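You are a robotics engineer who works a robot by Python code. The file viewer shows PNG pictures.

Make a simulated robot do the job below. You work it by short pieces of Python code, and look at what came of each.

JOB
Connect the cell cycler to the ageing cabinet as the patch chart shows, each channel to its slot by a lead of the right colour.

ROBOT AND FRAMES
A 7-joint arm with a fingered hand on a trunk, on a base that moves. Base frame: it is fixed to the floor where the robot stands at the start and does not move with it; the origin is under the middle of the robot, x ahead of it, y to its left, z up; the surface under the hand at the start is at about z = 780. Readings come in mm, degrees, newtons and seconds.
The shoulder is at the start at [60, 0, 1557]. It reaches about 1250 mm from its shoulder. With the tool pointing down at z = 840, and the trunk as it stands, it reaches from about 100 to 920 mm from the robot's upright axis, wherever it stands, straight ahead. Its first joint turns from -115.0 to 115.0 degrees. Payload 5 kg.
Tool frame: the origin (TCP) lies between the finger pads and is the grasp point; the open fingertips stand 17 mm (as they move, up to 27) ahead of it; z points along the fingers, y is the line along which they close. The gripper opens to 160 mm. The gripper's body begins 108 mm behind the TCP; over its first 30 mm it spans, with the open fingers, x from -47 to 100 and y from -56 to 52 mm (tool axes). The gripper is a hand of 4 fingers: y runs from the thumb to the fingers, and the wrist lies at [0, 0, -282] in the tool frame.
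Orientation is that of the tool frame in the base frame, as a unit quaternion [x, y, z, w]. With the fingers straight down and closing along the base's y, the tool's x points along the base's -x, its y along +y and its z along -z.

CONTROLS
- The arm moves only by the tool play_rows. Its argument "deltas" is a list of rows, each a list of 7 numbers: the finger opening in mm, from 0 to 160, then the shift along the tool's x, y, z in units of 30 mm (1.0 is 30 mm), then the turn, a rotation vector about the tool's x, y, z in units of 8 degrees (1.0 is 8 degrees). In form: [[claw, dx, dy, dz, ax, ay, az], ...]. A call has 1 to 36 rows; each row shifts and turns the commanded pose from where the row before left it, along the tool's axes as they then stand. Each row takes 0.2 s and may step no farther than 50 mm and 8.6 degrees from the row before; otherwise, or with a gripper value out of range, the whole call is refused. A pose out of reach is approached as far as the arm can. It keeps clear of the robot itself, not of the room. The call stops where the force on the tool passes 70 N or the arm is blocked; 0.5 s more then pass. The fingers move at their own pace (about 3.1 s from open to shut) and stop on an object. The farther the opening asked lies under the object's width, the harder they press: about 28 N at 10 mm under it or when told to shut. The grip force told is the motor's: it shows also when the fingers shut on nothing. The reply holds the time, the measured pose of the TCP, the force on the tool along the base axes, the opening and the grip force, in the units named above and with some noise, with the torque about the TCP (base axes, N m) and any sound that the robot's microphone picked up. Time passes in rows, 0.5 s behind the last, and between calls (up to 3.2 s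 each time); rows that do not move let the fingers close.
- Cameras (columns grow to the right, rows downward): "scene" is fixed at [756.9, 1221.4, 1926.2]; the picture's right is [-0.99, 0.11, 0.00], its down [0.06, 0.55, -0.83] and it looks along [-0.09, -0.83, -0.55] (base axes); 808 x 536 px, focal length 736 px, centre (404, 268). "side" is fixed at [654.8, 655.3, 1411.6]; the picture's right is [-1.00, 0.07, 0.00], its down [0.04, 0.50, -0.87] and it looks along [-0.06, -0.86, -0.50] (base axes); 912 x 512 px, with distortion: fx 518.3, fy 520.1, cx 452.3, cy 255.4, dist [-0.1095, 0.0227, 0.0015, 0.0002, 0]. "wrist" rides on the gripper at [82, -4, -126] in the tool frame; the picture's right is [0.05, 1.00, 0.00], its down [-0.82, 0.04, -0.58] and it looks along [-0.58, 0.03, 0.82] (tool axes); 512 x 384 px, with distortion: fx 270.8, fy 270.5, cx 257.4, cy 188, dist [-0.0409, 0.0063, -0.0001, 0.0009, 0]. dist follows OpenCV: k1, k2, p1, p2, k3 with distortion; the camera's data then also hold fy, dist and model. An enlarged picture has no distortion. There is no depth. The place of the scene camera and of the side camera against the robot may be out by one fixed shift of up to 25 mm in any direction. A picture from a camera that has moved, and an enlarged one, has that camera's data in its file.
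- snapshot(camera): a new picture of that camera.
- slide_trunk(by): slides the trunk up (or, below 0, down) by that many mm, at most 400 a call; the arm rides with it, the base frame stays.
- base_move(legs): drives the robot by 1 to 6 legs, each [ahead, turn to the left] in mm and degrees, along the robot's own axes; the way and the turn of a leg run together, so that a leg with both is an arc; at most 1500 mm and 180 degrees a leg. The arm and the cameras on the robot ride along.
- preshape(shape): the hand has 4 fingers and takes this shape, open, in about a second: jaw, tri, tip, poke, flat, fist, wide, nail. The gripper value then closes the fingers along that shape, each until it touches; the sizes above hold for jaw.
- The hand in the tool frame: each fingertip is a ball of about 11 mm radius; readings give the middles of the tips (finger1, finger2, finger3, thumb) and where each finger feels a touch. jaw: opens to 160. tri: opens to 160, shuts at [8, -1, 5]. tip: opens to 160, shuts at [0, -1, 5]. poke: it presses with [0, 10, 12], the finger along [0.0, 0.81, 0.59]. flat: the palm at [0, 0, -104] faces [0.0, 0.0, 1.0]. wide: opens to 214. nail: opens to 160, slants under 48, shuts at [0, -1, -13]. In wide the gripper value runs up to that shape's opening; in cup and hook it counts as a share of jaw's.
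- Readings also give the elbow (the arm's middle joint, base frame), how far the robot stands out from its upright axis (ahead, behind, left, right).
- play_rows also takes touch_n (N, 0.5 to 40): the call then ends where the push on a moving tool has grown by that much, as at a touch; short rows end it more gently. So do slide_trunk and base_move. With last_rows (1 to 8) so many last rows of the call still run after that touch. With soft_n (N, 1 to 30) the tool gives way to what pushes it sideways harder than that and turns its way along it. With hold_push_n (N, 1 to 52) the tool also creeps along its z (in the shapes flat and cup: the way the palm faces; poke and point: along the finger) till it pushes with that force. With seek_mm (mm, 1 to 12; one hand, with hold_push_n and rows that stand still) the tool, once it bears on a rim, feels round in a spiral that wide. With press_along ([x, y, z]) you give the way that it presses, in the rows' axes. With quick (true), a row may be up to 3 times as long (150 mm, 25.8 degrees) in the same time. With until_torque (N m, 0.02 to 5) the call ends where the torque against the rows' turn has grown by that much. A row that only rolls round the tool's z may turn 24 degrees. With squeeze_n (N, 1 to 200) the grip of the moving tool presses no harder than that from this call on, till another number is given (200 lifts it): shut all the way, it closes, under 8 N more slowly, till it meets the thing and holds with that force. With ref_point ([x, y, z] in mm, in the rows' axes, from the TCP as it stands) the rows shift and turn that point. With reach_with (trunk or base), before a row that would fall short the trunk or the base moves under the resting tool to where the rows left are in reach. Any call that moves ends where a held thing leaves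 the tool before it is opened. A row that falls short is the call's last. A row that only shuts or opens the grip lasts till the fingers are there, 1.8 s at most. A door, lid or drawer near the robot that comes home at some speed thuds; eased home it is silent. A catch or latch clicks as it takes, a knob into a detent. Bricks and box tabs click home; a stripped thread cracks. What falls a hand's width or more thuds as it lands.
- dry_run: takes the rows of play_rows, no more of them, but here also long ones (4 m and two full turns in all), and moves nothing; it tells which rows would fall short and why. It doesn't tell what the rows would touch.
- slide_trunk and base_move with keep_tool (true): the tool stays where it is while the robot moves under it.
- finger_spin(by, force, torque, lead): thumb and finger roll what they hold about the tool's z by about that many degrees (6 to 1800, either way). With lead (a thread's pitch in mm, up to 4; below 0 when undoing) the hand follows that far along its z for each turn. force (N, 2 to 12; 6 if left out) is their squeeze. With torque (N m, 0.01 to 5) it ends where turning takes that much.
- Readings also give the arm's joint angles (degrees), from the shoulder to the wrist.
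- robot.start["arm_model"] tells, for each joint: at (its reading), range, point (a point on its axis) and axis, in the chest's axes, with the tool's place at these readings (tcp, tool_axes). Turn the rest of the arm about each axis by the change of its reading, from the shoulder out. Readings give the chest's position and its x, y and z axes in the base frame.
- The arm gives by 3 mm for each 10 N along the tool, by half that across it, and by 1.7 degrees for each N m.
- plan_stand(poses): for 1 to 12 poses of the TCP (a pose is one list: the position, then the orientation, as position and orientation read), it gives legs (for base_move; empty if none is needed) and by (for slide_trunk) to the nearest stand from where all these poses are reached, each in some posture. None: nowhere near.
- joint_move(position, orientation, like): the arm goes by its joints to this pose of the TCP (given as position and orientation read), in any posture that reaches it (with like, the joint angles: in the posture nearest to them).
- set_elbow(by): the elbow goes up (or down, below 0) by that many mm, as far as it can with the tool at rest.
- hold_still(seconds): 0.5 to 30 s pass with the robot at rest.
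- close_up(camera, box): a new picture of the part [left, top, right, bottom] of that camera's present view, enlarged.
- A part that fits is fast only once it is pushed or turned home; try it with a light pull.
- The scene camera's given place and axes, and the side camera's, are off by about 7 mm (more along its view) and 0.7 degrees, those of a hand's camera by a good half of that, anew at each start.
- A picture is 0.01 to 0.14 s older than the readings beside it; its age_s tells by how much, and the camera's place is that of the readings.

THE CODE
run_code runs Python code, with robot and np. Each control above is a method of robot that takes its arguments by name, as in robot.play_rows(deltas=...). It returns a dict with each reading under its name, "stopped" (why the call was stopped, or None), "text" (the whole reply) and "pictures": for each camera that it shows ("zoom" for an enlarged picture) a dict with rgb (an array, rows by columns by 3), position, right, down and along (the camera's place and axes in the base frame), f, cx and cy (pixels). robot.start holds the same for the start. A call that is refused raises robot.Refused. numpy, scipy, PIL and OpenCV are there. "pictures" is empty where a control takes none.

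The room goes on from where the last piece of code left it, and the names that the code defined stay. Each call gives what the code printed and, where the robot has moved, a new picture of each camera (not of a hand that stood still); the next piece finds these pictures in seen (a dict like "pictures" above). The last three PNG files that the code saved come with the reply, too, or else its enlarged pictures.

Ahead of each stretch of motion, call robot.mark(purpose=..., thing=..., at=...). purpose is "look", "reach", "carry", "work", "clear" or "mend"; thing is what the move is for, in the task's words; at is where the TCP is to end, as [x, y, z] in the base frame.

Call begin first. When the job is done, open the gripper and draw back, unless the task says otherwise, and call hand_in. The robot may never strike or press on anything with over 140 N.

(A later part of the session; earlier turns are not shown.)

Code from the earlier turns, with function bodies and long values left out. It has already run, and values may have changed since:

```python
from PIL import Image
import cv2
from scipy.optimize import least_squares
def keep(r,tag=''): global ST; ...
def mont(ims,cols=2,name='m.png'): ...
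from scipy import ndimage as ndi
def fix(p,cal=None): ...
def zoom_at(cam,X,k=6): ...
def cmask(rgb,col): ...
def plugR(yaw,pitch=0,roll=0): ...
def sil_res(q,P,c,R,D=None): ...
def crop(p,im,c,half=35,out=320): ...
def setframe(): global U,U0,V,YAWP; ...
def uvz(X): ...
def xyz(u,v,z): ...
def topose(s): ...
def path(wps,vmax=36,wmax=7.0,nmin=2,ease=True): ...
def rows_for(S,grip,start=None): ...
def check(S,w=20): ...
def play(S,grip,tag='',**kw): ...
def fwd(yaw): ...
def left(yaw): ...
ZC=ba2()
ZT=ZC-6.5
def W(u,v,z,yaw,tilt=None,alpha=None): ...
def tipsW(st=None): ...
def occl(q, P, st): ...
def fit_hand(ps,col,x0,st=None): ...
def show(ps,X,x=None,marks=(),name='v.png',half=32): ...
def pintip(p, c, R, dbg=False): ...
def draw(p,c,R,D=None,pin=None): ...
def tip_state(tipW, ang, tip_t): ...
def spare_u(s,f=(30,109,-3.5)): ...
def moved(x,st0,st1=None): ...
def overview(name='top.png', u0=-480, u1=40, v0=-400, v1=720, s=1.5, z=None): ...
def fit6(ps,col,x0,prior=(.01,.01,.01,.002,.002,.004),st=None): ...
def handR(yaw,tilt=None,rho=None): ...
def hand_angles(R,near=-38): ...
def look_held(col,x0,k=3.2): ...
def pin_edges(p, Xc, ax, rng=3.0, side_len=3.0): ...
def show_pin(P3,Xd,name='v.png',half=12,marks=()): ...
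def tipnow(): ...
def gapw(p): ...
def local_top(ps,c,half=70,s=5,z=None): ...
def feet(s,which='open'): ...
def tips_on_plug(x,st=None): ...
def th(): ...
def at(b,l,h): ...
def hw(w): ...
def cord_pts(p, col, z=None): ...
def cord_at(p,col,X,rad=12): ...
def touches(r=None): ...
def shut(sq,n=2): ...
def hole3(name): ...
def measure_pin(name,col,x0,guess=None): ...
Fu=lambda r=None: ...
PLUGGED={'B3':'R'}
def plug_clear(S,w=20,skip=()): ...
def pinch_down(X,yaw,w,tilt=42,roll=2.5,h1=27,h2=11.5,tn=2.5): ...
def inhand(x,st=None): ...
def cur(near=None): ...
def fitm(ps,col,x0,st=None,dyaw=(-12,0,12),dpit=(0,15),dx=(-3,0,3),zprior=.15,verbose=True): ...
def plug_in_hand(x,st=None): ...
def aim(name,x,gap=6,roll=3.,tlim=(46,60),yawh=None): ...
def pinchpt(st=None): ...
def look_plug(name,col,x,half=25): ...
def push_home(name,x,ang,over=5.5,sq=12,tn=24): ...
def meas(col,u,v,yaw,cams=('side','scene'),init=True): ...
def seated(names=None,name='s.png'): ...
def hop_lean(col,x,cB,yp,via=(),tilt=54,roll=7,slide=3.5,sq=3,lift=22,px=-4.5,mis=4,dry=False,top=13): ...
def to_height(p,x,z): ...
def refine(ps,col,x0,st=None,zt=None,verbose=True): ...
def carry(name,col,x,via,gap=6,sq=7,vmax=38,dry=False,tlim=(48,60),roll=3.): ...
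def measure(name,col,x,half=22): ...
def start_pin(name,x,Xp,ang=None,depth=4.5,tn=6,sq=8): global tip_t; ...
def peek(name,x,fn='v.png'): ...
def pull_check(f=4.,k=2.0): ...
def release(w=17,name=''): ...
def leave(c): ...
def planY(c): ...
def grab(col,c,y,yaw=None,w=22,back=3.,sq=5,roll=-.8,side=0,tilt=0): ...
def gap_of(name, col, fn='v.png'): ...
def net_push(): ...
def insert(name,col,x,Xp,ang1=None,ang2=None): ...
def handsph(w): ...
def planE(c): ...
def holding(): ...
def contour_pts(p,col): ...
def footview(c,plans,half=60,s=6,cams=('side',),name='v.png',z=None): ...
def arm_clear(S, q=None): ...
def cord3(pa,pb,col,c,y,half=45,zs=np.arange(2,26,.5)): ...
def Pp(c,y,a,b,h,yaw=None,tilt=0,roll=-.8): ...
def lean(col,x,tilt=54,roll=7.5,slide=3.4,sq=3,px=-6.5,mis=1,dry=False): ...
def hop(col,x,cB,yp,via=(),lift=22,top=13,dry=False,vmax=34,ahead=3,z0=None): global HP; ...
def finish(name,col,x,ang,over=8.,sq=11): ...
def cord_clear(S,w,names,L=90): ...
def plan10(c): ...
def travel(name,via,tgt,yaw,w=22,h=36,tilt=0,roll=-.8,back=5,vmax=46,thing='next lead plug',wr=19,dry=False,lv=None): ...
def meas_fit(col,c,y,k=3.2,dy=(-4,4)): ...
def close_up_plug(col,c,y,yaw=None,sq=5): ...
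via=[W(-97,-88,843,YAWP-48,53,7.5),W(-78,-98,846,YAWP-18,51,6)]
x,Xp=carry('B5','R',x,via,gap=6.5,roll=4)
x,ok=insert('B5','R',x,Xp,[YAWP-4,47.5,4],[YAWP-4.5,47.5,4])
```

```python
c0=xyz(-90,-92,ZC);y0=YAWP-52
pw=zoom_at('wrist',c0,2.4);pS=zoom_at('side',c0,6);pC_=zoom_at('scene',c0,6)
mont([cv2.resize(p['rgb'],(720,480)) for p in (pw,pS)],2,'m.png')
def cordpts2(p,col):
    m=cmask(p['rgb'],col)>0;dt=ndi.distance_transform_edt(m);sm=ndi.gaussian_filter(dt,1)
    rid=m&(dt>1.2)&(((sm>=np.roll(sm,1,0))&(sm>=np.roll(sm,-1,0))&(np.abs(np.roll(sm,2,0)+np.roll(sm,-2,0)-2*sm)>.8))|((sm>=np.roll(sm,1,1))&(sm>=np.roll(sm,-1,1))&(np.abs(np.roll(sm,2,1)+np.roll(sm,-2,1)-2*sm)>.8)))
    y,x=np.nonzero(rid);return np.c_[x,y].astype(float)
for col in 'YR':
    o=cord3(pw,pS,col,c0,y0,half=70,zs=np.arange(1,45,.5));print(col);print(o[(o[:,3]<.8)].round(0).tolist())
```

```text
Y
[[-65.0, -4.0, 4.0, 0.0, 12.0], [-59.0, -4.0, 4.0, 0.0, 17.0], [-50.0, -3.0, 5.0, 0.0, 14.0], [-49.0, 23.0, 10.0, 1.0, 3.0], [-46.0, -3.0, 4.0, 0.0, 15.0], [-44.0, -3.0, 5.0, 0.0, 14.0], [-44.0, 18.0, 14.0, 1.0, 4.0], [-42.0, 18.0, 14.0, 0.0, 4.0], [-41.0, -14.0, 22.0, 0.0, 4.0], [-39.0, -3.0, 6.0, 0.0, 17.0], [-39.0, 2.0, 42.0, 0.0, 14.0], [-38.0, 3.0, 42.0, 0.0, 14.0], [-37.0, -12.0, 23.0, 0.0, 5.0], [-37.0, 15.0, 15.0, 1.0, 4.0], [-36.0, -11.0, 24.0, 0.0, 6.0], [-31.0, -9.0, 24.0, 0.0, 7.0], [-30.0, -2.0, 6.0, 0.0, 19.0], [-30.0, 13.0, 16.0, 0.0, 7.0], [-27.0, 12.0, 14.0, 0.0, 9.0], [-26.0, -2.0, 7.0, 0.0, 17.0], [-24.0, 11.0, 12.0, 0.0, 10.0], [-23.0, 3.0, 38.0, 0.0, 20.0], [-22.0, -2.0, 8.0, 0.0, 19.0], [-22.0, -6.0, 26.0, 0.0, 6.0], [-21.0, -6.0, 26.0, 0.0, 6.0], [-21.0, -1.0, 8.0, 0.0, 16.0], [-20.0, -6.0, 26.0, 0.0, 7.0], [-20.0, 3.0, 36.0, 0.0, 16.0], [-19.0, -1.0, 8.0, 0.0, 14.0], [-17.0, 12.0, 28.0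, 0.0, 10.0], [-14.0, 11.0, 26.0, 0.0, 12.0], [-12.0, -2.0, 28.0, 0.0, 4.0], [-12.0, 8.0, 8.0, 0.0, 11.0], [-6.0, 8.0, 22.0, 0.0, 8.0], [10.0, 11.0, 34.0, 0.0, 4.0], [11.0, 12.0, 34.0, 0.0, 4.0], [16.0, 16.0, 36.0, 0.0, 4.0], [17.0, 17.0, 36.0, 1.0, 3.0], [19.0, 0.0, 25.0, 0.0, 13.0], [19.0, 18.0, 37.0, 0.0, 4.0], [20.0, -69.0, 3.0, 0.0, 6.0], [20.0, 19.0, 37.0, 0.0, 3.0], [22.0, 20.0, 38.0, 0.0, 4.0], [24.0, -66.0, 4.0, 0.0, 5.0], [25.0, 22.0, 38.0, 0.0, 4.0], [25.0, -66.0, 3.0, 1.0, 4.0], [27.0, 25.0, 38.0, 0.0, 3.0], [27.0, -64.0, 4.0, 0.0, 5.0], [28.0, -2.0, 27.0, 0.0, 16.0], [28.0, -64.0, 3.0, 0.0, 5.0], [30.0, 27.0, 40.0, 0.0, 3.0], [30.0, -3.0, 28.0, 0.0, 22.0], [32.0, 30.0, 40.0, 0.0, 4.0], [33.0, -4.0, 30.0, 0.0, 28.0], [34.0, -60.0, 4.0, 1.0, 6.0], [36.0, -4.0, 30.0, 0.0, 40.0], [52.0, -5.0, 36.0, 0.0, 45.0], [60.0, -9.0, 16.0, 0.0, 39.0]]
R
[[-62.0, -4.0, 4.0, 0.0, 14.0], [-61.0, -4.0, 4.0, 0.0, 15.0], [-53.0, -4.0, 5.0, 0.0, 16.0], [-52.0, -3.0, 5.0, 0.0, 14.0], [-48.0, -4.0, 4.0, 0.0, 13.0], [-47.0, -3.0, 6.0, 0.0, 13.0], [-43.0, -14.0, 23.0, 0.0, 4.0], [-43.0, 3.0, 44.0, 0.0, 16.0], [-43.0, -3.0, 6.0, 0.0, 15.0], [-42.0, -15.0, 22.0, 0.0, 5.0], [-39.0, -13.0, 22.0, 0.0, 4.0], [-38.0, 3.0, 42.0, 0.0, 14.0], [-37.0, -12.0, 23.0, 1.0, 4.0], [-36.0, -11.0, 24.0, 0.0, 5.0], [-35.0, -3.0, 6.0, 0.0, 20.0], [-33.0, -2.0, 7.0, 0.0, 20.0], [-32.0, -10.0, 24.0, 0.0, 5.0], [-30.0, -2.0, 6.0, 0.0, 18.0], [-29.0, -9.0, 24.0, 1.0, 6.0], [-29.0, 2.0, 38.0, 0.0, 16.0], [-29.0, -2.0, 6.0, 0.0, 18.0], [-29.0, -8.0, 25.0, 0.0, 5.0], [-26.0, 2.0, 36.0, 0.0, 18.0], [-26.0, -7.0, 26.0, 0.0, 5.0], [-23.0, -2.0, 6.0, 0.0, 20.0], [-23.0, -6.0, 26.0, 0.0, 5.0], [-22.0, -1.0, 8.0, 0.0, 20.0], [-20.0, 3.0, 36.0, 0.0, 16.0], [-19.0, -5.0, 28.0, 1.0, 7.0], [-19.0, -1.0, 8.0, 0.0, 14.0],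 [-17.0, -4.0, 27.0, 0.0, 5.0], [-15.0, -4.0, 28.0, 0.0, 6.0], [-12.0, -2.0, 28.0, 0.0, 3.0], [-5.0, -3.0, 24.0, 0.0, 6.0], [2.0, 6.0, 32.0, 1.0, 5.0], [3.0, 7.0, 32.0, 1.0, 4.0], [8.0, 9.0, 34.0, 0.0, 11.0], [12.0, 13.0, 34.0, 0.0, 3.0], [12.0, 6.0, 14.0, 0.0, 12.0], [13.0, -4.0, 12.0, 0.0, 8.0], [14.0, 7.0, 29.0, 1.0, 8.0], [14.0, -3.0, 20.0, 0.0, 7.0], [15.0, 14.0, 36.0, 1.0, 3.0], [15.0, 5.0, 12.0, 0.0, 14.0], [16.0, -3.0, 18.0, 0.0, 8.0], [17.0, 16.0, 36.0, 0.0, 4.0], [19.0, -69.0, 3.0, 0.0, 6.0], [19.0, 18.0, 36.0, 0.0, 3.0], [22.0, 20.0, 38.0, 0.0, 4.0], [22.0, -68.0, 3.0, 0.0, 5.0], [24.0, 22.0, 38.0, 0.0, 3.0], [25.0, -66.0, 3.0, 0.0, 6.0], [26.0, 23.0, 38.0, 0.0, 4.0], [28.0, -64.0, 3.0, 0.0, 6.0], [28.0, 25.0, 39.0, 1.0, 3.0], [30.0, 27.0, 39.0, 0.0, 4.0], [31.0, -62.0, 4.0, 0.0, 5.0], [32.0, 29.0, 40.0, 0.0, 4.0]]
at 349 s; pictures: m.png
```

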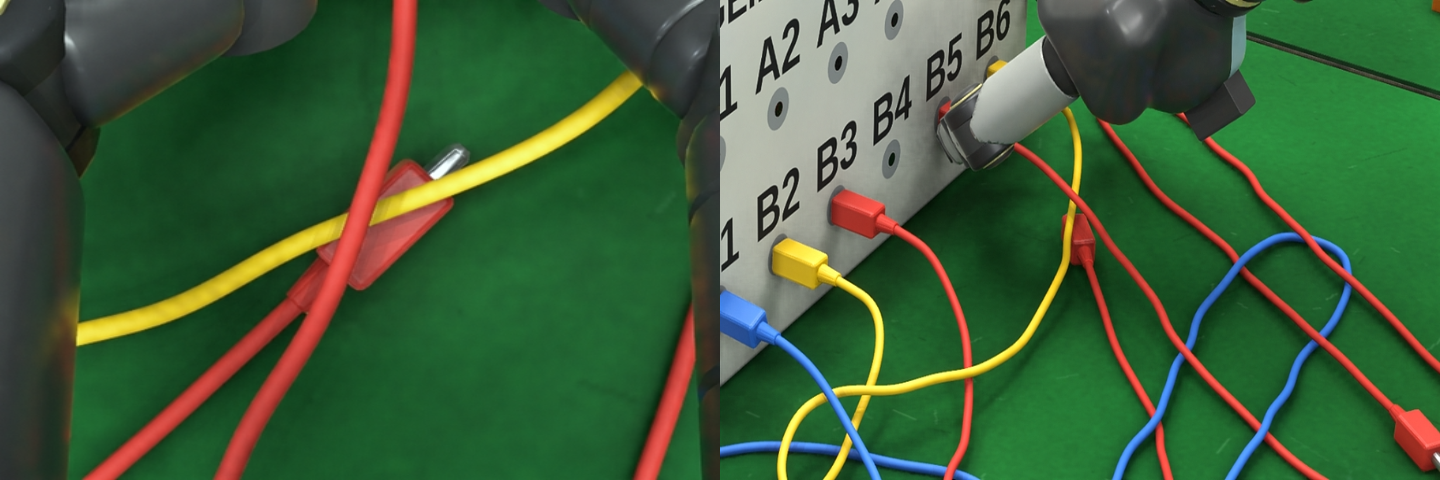

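```python
tg=c0+left(y0)*2
via=[W(-85,-85,872,YAWP-20,30,2),W(-122,-50,856,YAWP-44,8,0)]
S=travel('B5',via,tg,y0,w=5,back=63,h=46,dry=True)
r=travel('B5',via,tg,y0,w=5,back=63,h=46,thing='red lead plug')
if r:
    pw=zoom_at('wrist',c0-fwd(y0)*30,1.8);pS=zoom_at('side',c0-fwd(y0)*40,6);mont([cv2.resize(p['rgb'],(800,560)) for p in (pw,pS)],2,'m.png')
    print((tipsW()[[1,3]]-c0)@np.c_[fwd(y0),left(y0)])
```

```text
12 [ 3.72 67.58 33.44] plugged [30. 42. 51. 60. 68. 75. 75. 74. 70. 61. 57.]
every row is in reach
fingertips at the last pose, as now bent (base frame): [[347.0, -424.0, 826.0], [433.0, -394.0, 825.0], [348.0, -364.0, 825.0], [458.0, -394.0, 827.0]]
12 [ 3.72 67.58 33.44] plugged [30. 42. 51. 60. 68. 75. 75. 74. 70. 61. 57.]
t 350.5 stopped: None | pinch [ 495.48 -508.66  824.7   -42.06   47.6     4.05] uvz [ -19.08 -100.46  824.7 ] | F [0.3, -0.3, -1.2] T [0.0, 0.0, 0.0] | w 19.9 0.2 | q [83.4, 80.8, 31.1, 117.4, 0.2, -55.6, 41.2]
    fingertips: [[29.6, 124.8, -15.1], [-0.1, 19.4, 5.8], [-30.0, 120.3, -10.9], [0.6, -22.6, 3.2]]
    joints allow a turn about the tool's z of: [70.0, -280.0]
t 353.3 stopped: None | pinch [ 446.38 -395.01  825.3   -89.84    0.08   -0.89] uvz [-127.35  -40.41  825.3 ] | F [-0.3, 0.7, 0.3] T [0.0, 0.02, -0.03] | w 5.0 0.0 | q [78.3, 71.5, 37.3, 112.8, 89.1, -34.3, 25.9]
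    fingertips: [[29.6, 124.8, -15.1], [0.0, 11.9, 5.3], [-30.2, 124.2, -13.9], [0.0, -15.7, 4.4]]
    joints allow a turn about the tool's z of: [140.0, -190.0]
[[-63.69  -9.57]
 [-63.59  18.02]]
at 353 s; pictures: scene, wrist, side, m.png
```

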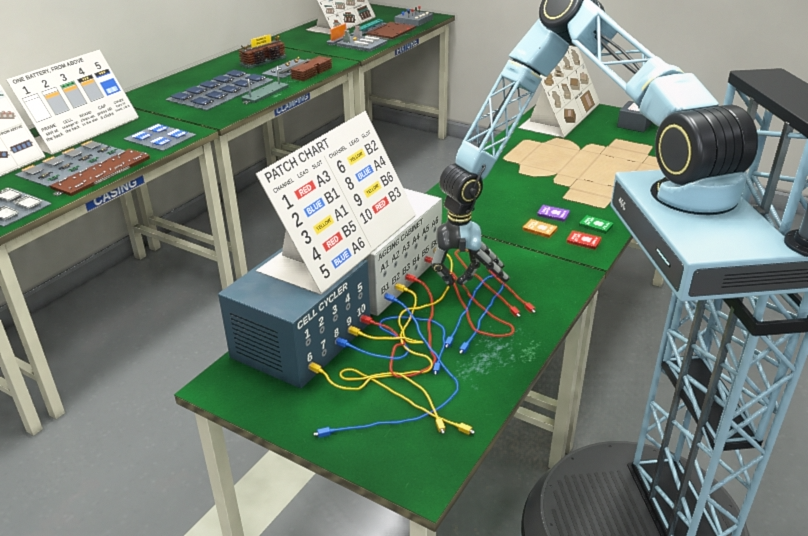

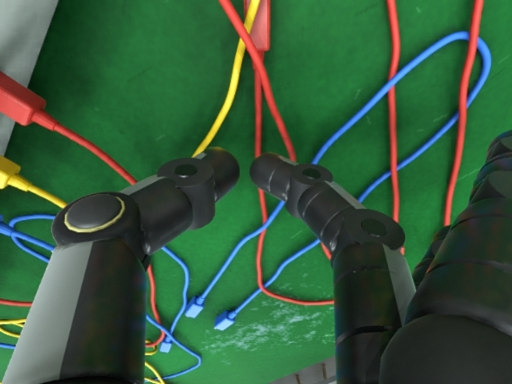

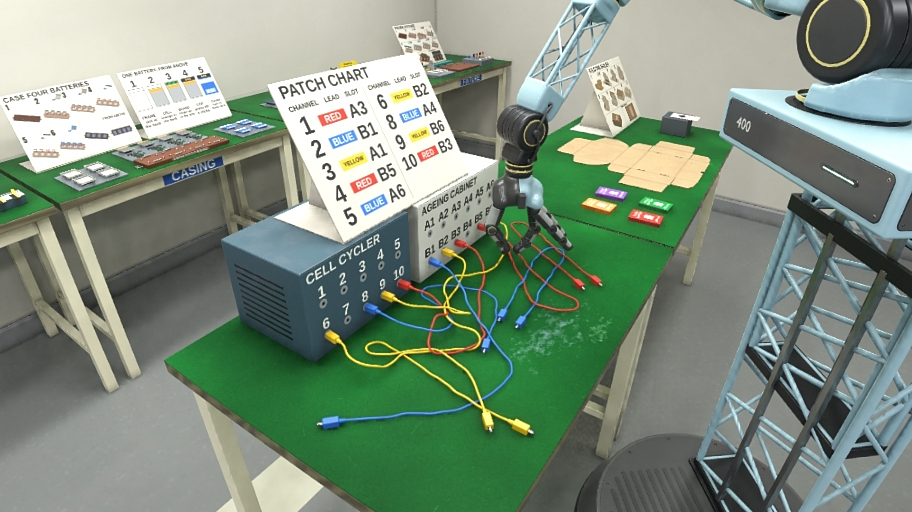

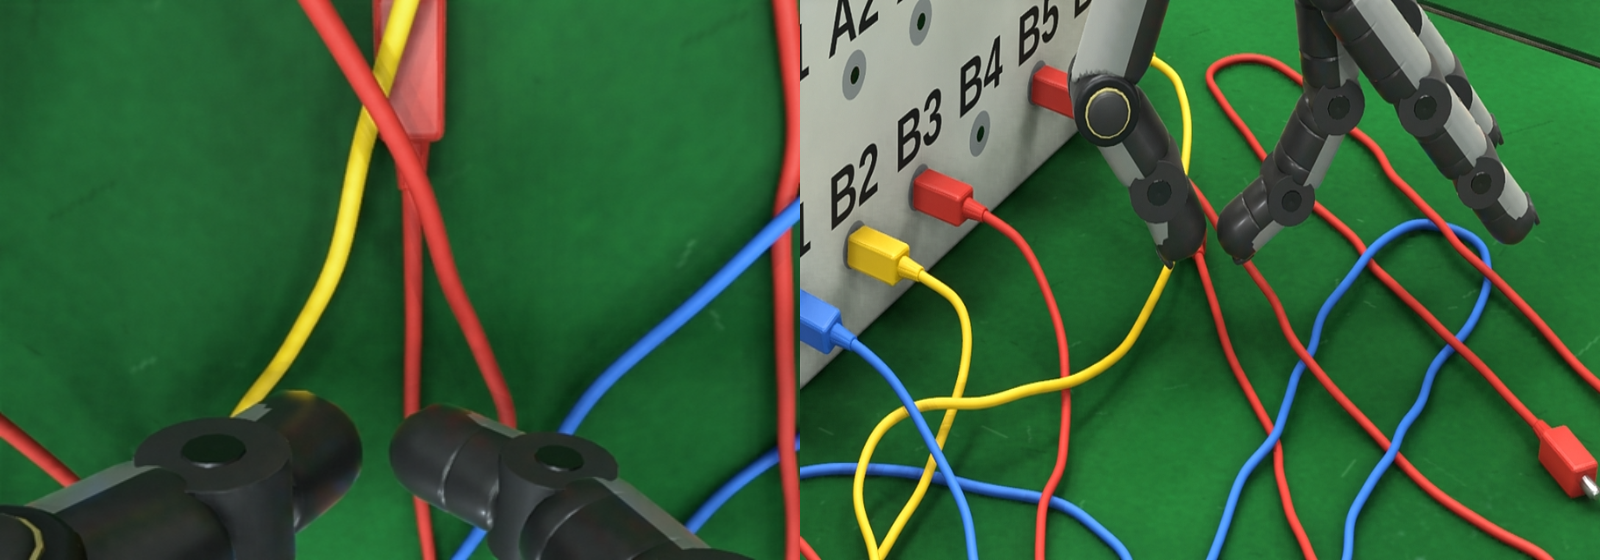

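```python
pts=((-63,2.5,37),(-62,2,28),(-61,1,22),(-59,0,17.5),(-55,-1,15.8),(-46,-1.3,15.5),(-37,-1.3,15.5),(-31,-1.3,15.5))
S=np.array([Pp(c0,y0,*a) for a in pts]);g=[5,5,22,22,22,22,22,22]
robot.mark(purpose='reach',thing='red lead plug',at=topose(S[-1])[0].tolist())
r=play(S,g,'part',touch_n=4);th();print((tipsW()[[1,3]]-c0)@np.c_[fwd(y0),left(y0)],cur(y0)[2]-ZT)
pw=zoom_at('wrist',c0-fwd(y0)*8,2.4);pS=zoom_at('side',c0-fwd(y0)*20,6);mont([cv2.resize(p['rgb'],(800,560)) for p in (pw,pS)],2,'m.png')
```

```text
t 356.0 stopped: None | pinch [ 443.08 -427.31  795.8   -89.76    0.08   -0.89] uvz [-110.25  -68.01  795.8 ] | F [0.1, 0.4, -0.5] T [-0.01, -0.01, 0.04] | w 22.2 0.0 | q [79.3, 75.0, 36.1, 107.7, 90.1, -33.8, 20.6]
    fingertips: [[29.6, 124.8, -15.1], [-0.2, 22.2, 6.3], [-30.2, 124.2, -13.9], [-0.2, -23.3, 4.6]]
    joints allow a turn about the tool's z of: [200.0, -190.0]
   tip heights [33.62 13.77 32.34 16.18]
[[-31.62 -23.36]
 [-31.52  22.1 ]] 15.219681966540179
at 356 s; pictures: scene, wrist, side, m.png
```

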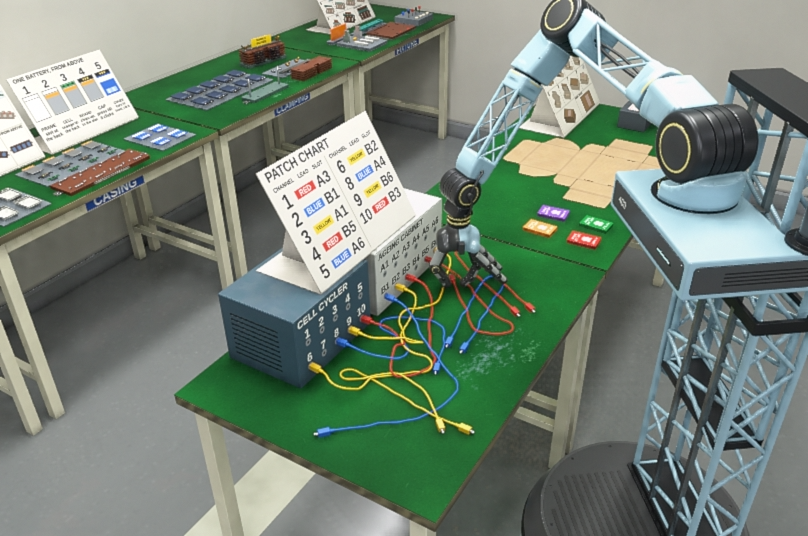

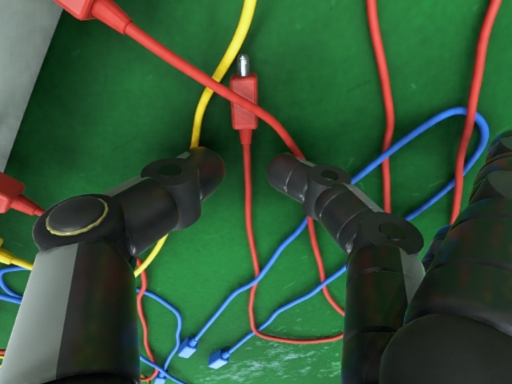

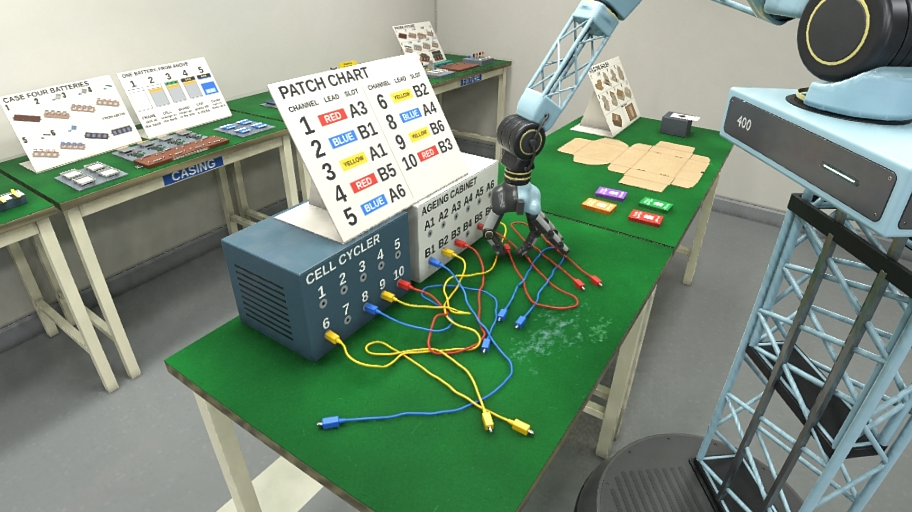

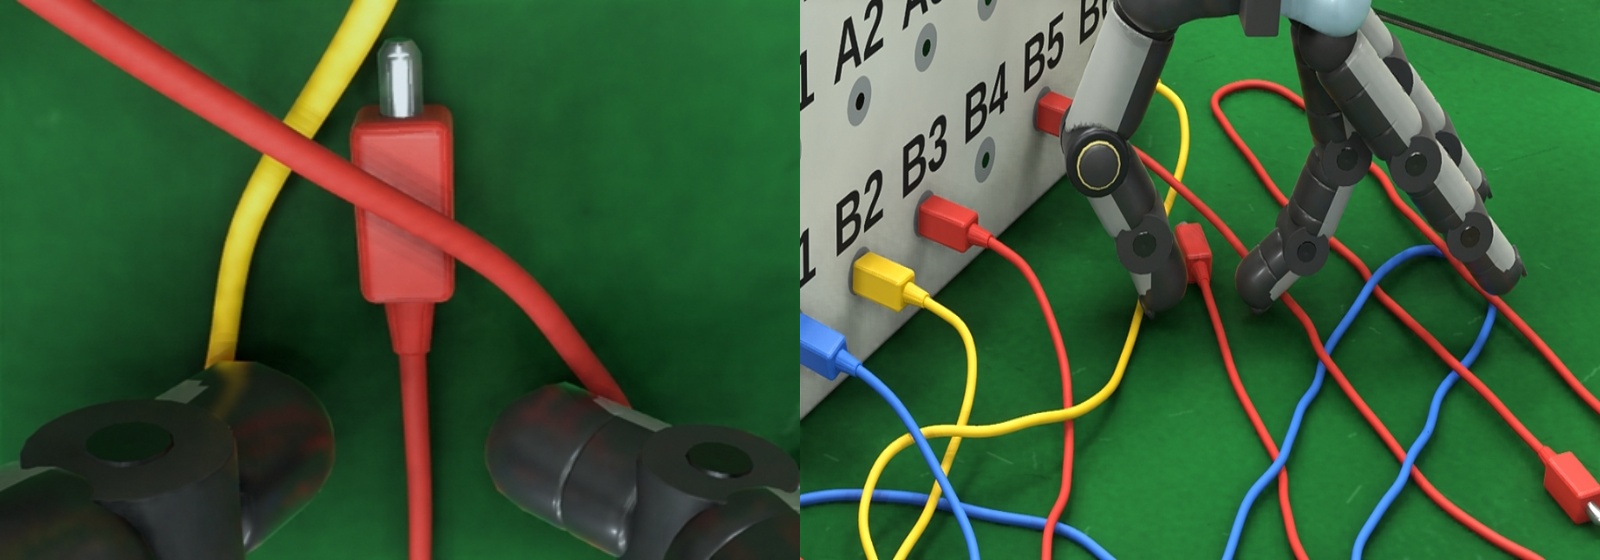

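```python
xx,p1=meas_fit('R',c0,y0)
mont([crop(p1,draw(p1,xx[:3],plugR(*xx[3:])),xx[:3],30,450)],1,'s.png')
cA=xx[:3].copy();yA=xx[3];print(((cA-c0)@np.c_[fwd(y0),left(y0)]).round(1),yA-YAWP)
assert np.linalg.norm(cA-c0)<4.5 and abs(yA-y0)<6
S=np.array([Pp(cA,yA,*a) for a in ((-24,-.8,15.5),(-15,-.8,15.5),(-8,-.8,15.5),(-5.5,-.8,14),(-5.5,-.8,11.5),(-5.5,-.8,9))])
robot.mark(purpose='reach',thing='red lead plug',at=topose(S[-2])[0].tolist())
r=play(S,22,'touch',touch_n=2.5);th();print((tipsW()[[1,3]]-cA)@np.c_[fwd(yA),left(yA)],cur(yA)[2]-ZT)
pv=zoom_at('wrist',cA,2.6);Image.fromarray(pv['rgb']).save('m.png')
```

```text
refined [-87.19 -95.35 787.08] above flat 0.0 yaw,pitch,roll [-46.9  -6.9   0.2] pin score 1.0
[4.4 0.2] -46.86266592159799
t 358.4 stopped: stopped in row 6: the force on the tool changed by as much as was asked; the commanded pose now lies on the row's line, as far along as the tool got | pinch [ 442.14 -457.09  795.    -84.32   -0.06   -0.41] uvz [-92.81 -92.18 795.  ] | F [1.1, 1.2, -0.4] T [-0.01, 0.02, 0.0] | w 22.6 0.0 | q [80.4, 75.9, 36.7, 103.9, 94.8, -35.1, 8.1]
    fingertips: [[29.6, 124.8, -15.1], [0.5, 21.0, 5.9], [-30.2, 124.2, -13.9], [-0.3, -23.0, 4.6]]
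    joints allow a turn about the tool's z of: [210.0, -180.0]
   tip heights [33.8  13.57 32.66 15.18]
[[ -5.61 -22.93]
 [ -6.53  21.06]] 14.419183602951875
at 358 s; pictures: scene, wrist, side, s.png, m.png
```

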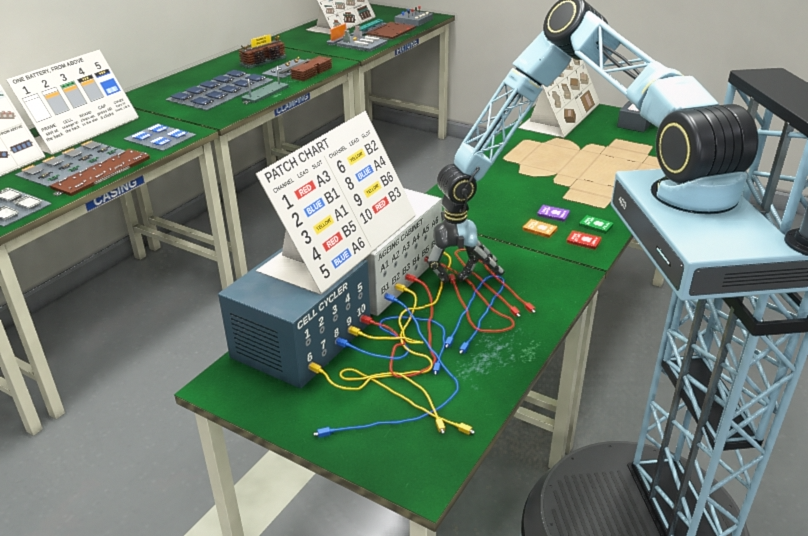

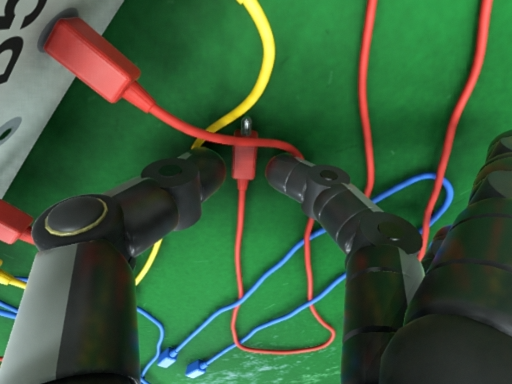

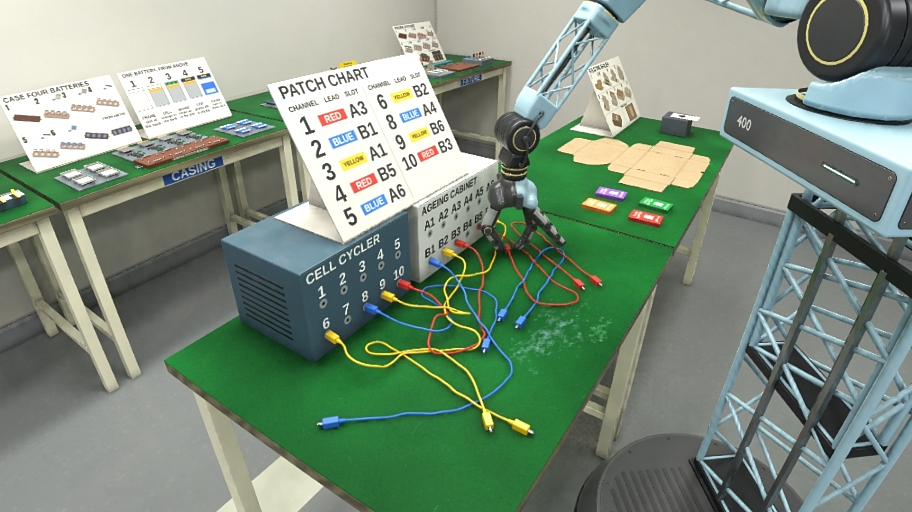

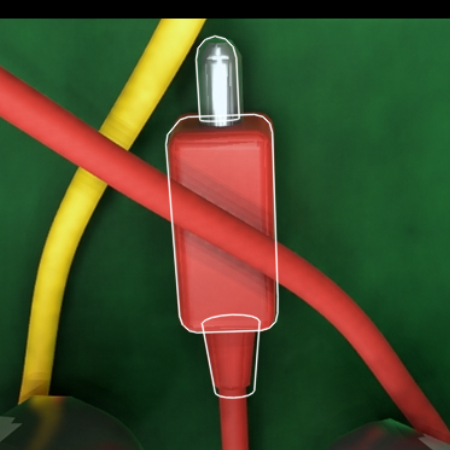

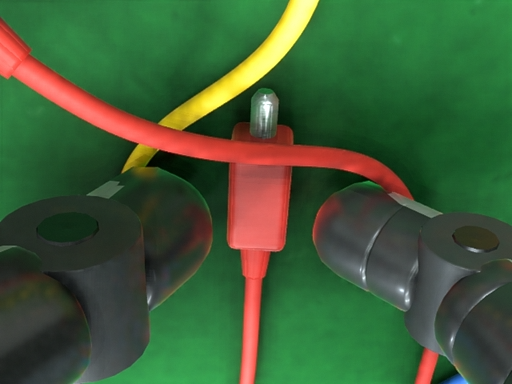

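```python
xA=close_up_plug('R',cA,yA)
cS,yS,i1=meas('B',-208,150,96);cS2,yS2,i2=meas('B',-252,150,92);mont(i1+i2,4,'m.png')
```

```text
t 360.5 stopped: None | pinch [ 442.54 -457.3   794.6   -84.32    0.02   -0.49] uvz [-92.37 -92.09 794.6 ] | F [0.1, 1.8, 3.1] T [0.0, -0.05, -0.01] | w 9.9 5.1 | q [80.4, 76.0, 36.7, 103.9, 94.7, -35.0, 8.2]
    mean force: [-0.02, 0.43, 2.93]
    fingertips: [[29.1, 102.0, 1.1], [-0.4, 14.1, 5.4], [-29.8, 101.3, 2.0], [-0.7, -17.5, 3.5]]
    touch: [-, [0.8, 5.0, 5.8], -, [-0.1, -12.5, 10.3]]
    joints allow a turn about the tool's z of: [210.0, -180.0]
   tip heights [17.27 13.7  16.35 15.87]
holding True
refined [-87.34 -96.06 787.08] above flat 0.0 yaw,pitch,roll [-47.6   0.6   0.8] pin score 0.99
finger, thumb in plug frame [ -6.41 -15.03   7.49] [-7.2  16.57  9.21] mid [-6.81  0.77  8.35]
mismatch -0.9
plug [ 497.55 -189.78  787.08] 62.5 res 0.08 uvz [-212.1   153.38  787.08]
   rel yaw 100.1
plug [ 464.59 -163.26  787.08] 56.0 res 0.06 uvz [-254.39  154.27  787.08]
   rel yaw 93.6
at 361 s; pictures: scene, wrist, side, v.png, m.png
```

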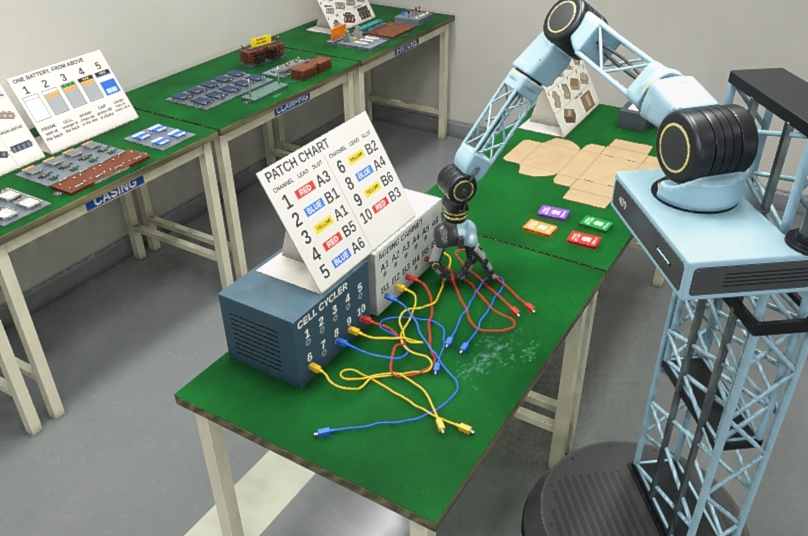

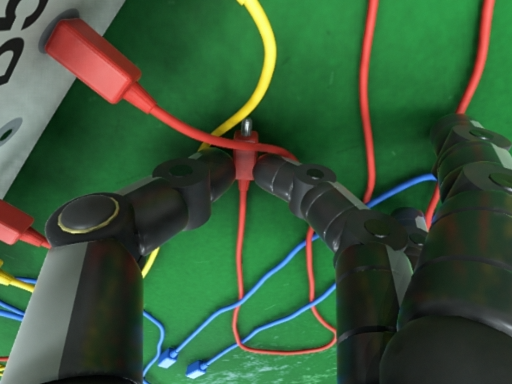

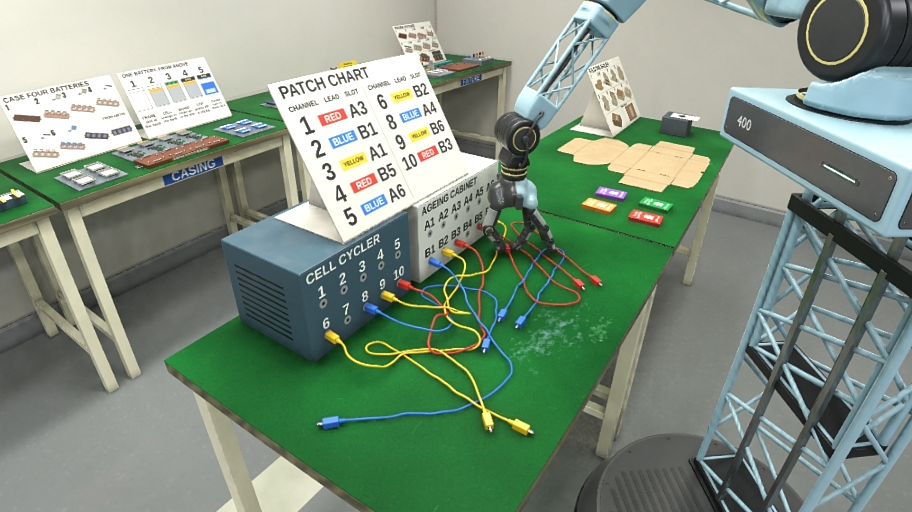

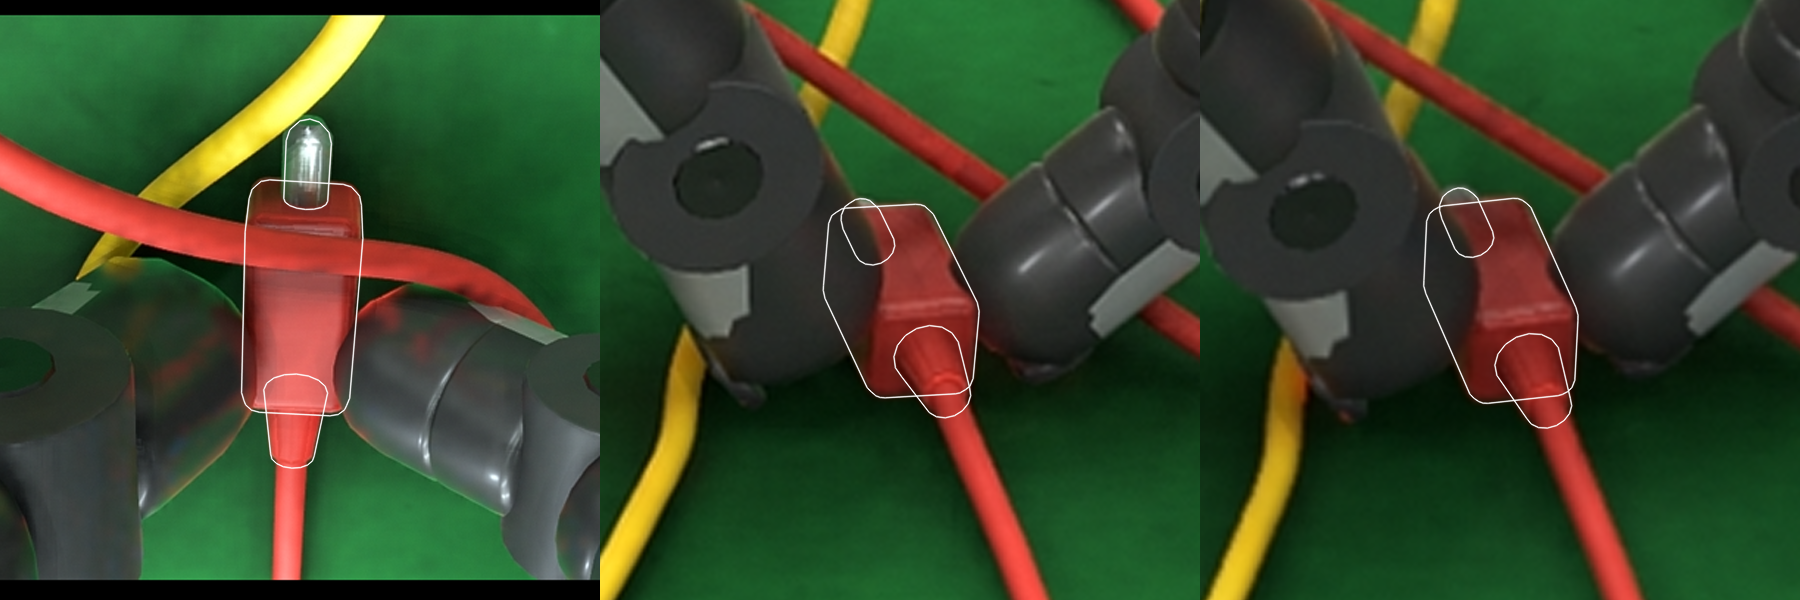

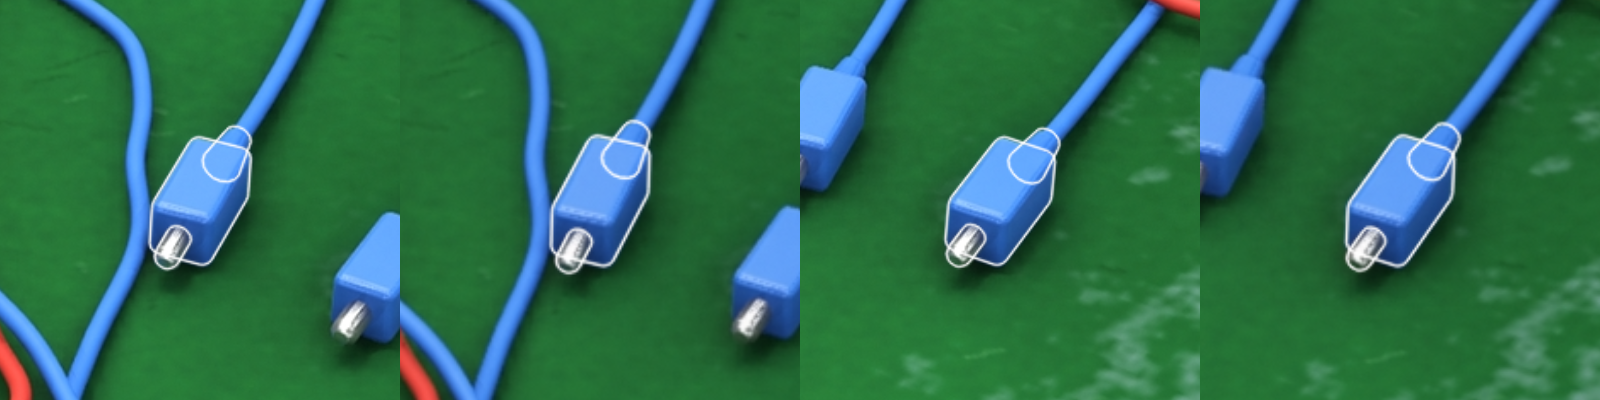

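```python
xA[4:]=0;c=cur(xA[3]);y=c[3];Z0=c[2];st0=ST
def rel(c,y,a,b,h,dy=0,roll=0): s=c.copy();s[:3]+=fwd(y)*a+left(y)*b+np.array([0,0,h]);s[3]+=dy;s[4]=0;s[5]=roll;return s
yp=YAWP-64
pre=np.r_[(cS+fwd(yp)*22)[:2],Z0+36,yp,0,1]
S=path([c,rel(c,y,-10,0,8,0,2),rel(c,y,-48,1,13,0,3),W(-165,30,Z0+52,YAWP-56,0,3),pre],vmax=32);print(len(S),check(S),plug_clear(S))
t=robot.dry_run(deltas=rows_for(S,0))['text'];assert 'every row' in t,t
robot.mark(purpose='carry',thing='red lead plug, to rest on another plug to lean the hand',at=topose(pre)[0].tolist())
r=play(S,0,'hop',squeeze_n=5);print(holding());x=moved(xA,st0)
pw=zoom_at('wrist',cS,1.8);Image.fromarray(pw['rgb']).save('v.png')
cS_,yS_,i1=meas('B',*uvz(cS)[:2],100);mont(i1,2,'m.png')
```

```text
11 [13.8  48.04  8.12] [ 37.  44.  52.  68.  85.  94. 104. 108. 115. 122. 125.]
t 363.1 stopped: None | pinch [ 492.22 -211.47  829.8  -101.28   -0.15    0.91] uvz [-203.07  132.95  829.8 ] | F [0.5, 0.5, 0.3] T [-0.01, 0.01, -0.01] | w 9.4 5.4 | q [63.9, 73.5, 40.3, 121.4, 78.9, -39.5, 65.9]
    fingertips: [[30.3, 101.5, 0.4], [-0.4, 14.1, 5.4], [-29.8, 101.3, 2.0], [-0.7, -17.5, 3.5]]
    touch: [-, [0.3, 6.2, 5.6], -, [0.1, -6.8, 6.3]]
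    joints allow a turn about the tool's z of: [110.0, -360.0]
True
plug [ 497.49 -189.37  787.08] 63.1 res 0.1 uvz [-212.39  153.67  787.08]
   rel yaw 100.7
at 364 s; pictures: scene, wrist, side, v.png, m.png
```

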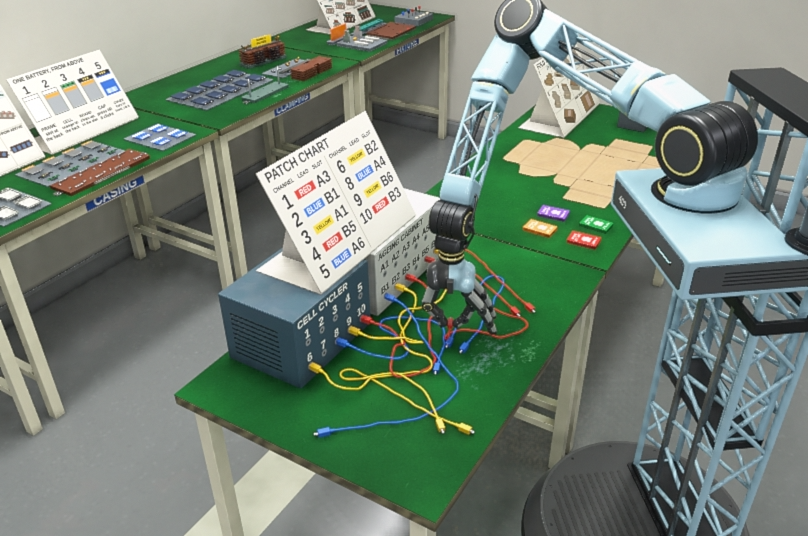

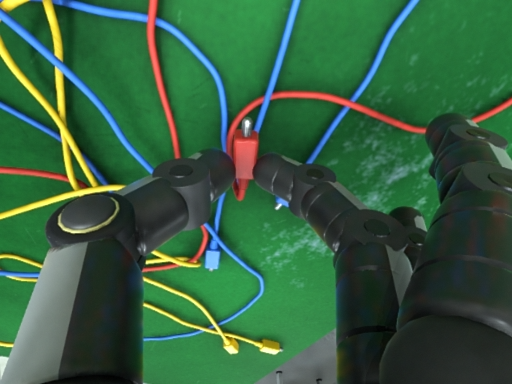

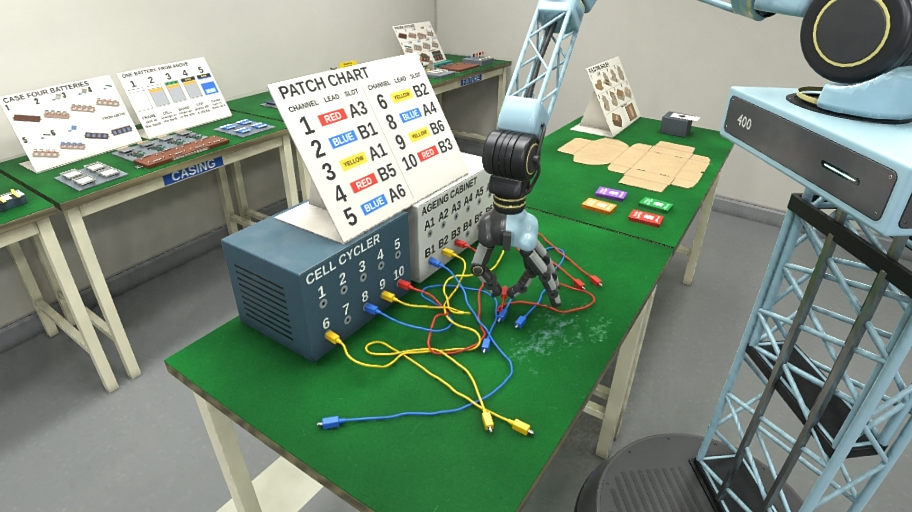

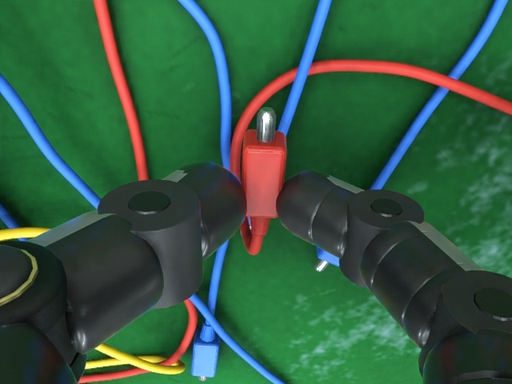

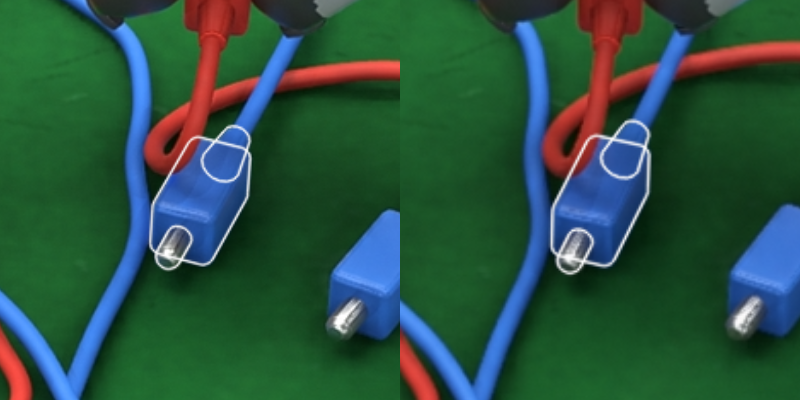

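```python
cS2,yS2,i2=meas('B',-254,154,93)
P3=[zoom_at('wrist',x[:3],3.2),zoom_at('side',x[:3]),zoom_at('scene',x[:3])]
y=fitm(P3[:1],'R',x,ST,dyaw=(-6,0,6),dpit=(0,8),dx=(-2,2),zprior=.4);y=refine(P3[:1],'R',y,zt=x[2]);tips_on_plug(y)
show(P3,y[:3],y,half=30);mont(i2,2,'m.png');print(uvz(x[:3]))
```

```text
plug [ 464.91 -163.58  787.08] 54.0 res 0.06 uvz [-253.94  154.22  787.08]
   rel yaw 91.6
fit [-193.41  117.34  839.27] above flat 52.2 yaw,pitch,roll [-61.7 -64.6  16.3] inliers 148 [374]
refined [-198.04  125.83  822.24] above flat 35.2 yaw,pitch,roll [-75.9 -75.7 -13.1] pin score 0.94
finger, thumb in plug frame [ -8.71 -15.78  -7.25] [-11.8   15.72  -6.52] mid [-10.26  -0.03  -6.89]
[-199.6   127.62  822.24]
at 364 s; pictures: v.png, m.png
```

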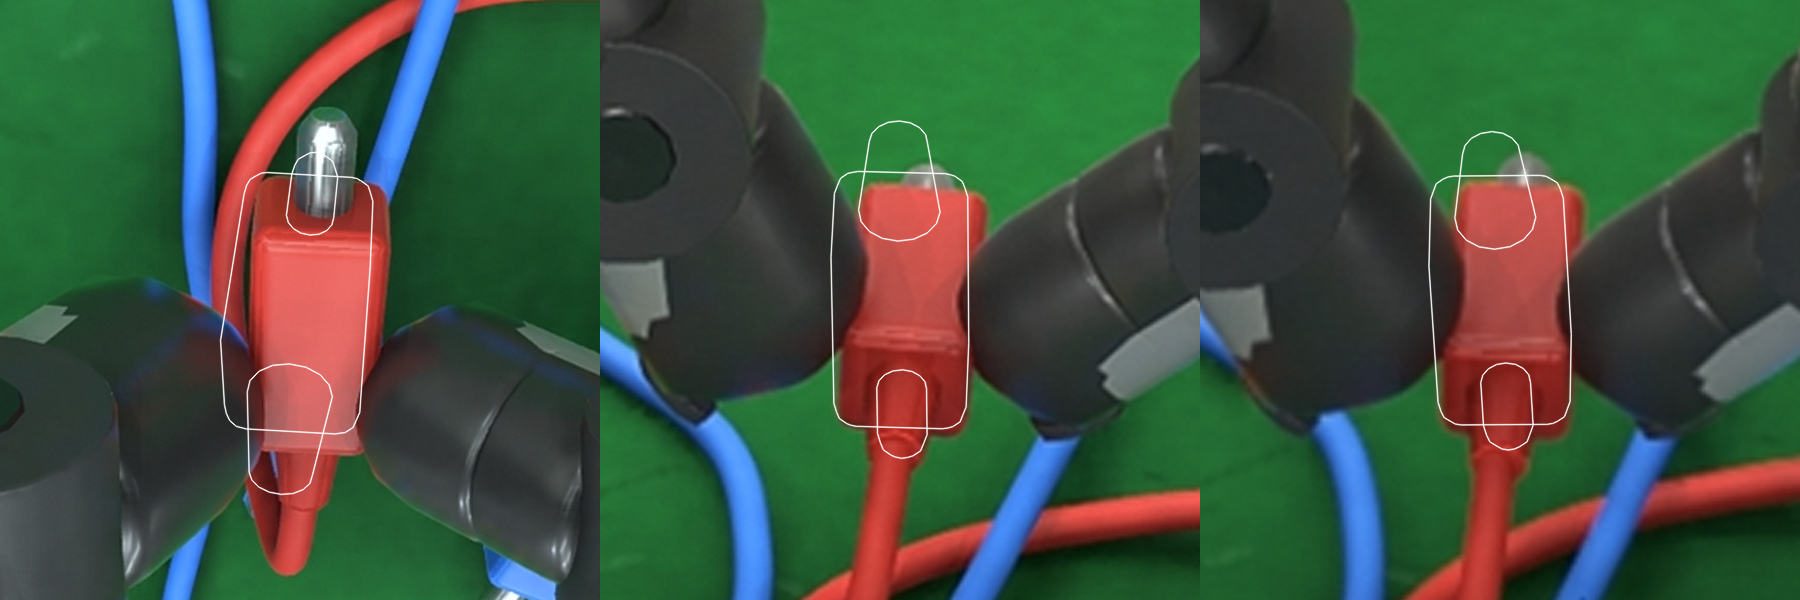

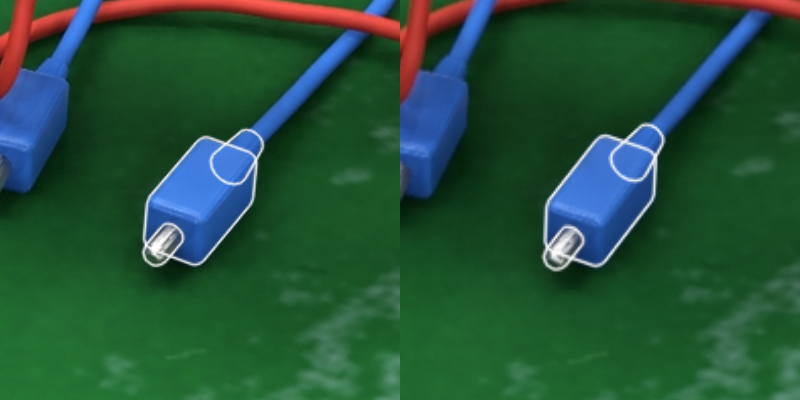

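```python
def fit_clean(ps,col,x0,band=1.6,pr=(.02,.02,.05,.01,.02,.03),st=None):
    st=st or ST;Q=[fix(p) for p in ps];CP=[contour_pts(p,col) for p in ps];CP=[P[~occl(q,P,st)] for q,P in zip(Q,CP)];x0=np.array(x0,float);x=x0.copy();pr=np.array(pr)*10
    for b,fs in ((band,.4),(band*.6,.25),(.6,.2)):
        Ps=[P[np.abs(sil_res(q,P,x[:3],plugR(*x[3:])))<b] if len(P) else P for q,P in zip(Q,CP)]
        x=least_squares(lambda y:np.concatenate([sil_res(q,P,y[:3],plugR(*y[3:])) for q,P in zip(Q,Ps) if len(P)]+[(y-x0)*pr]),x,loss='cauchy',f_scale=fs).x
    return x
show(P3,x[:3],x,half=30);tips_on_plug(x)
```

```text
finger, thumb in plug frame [ -6.49 -15.13   7.2 ] [-7.3  16.44  9.37] mid [-6.9   0.65  8.28]
at 364 s; pictures: v.png
```

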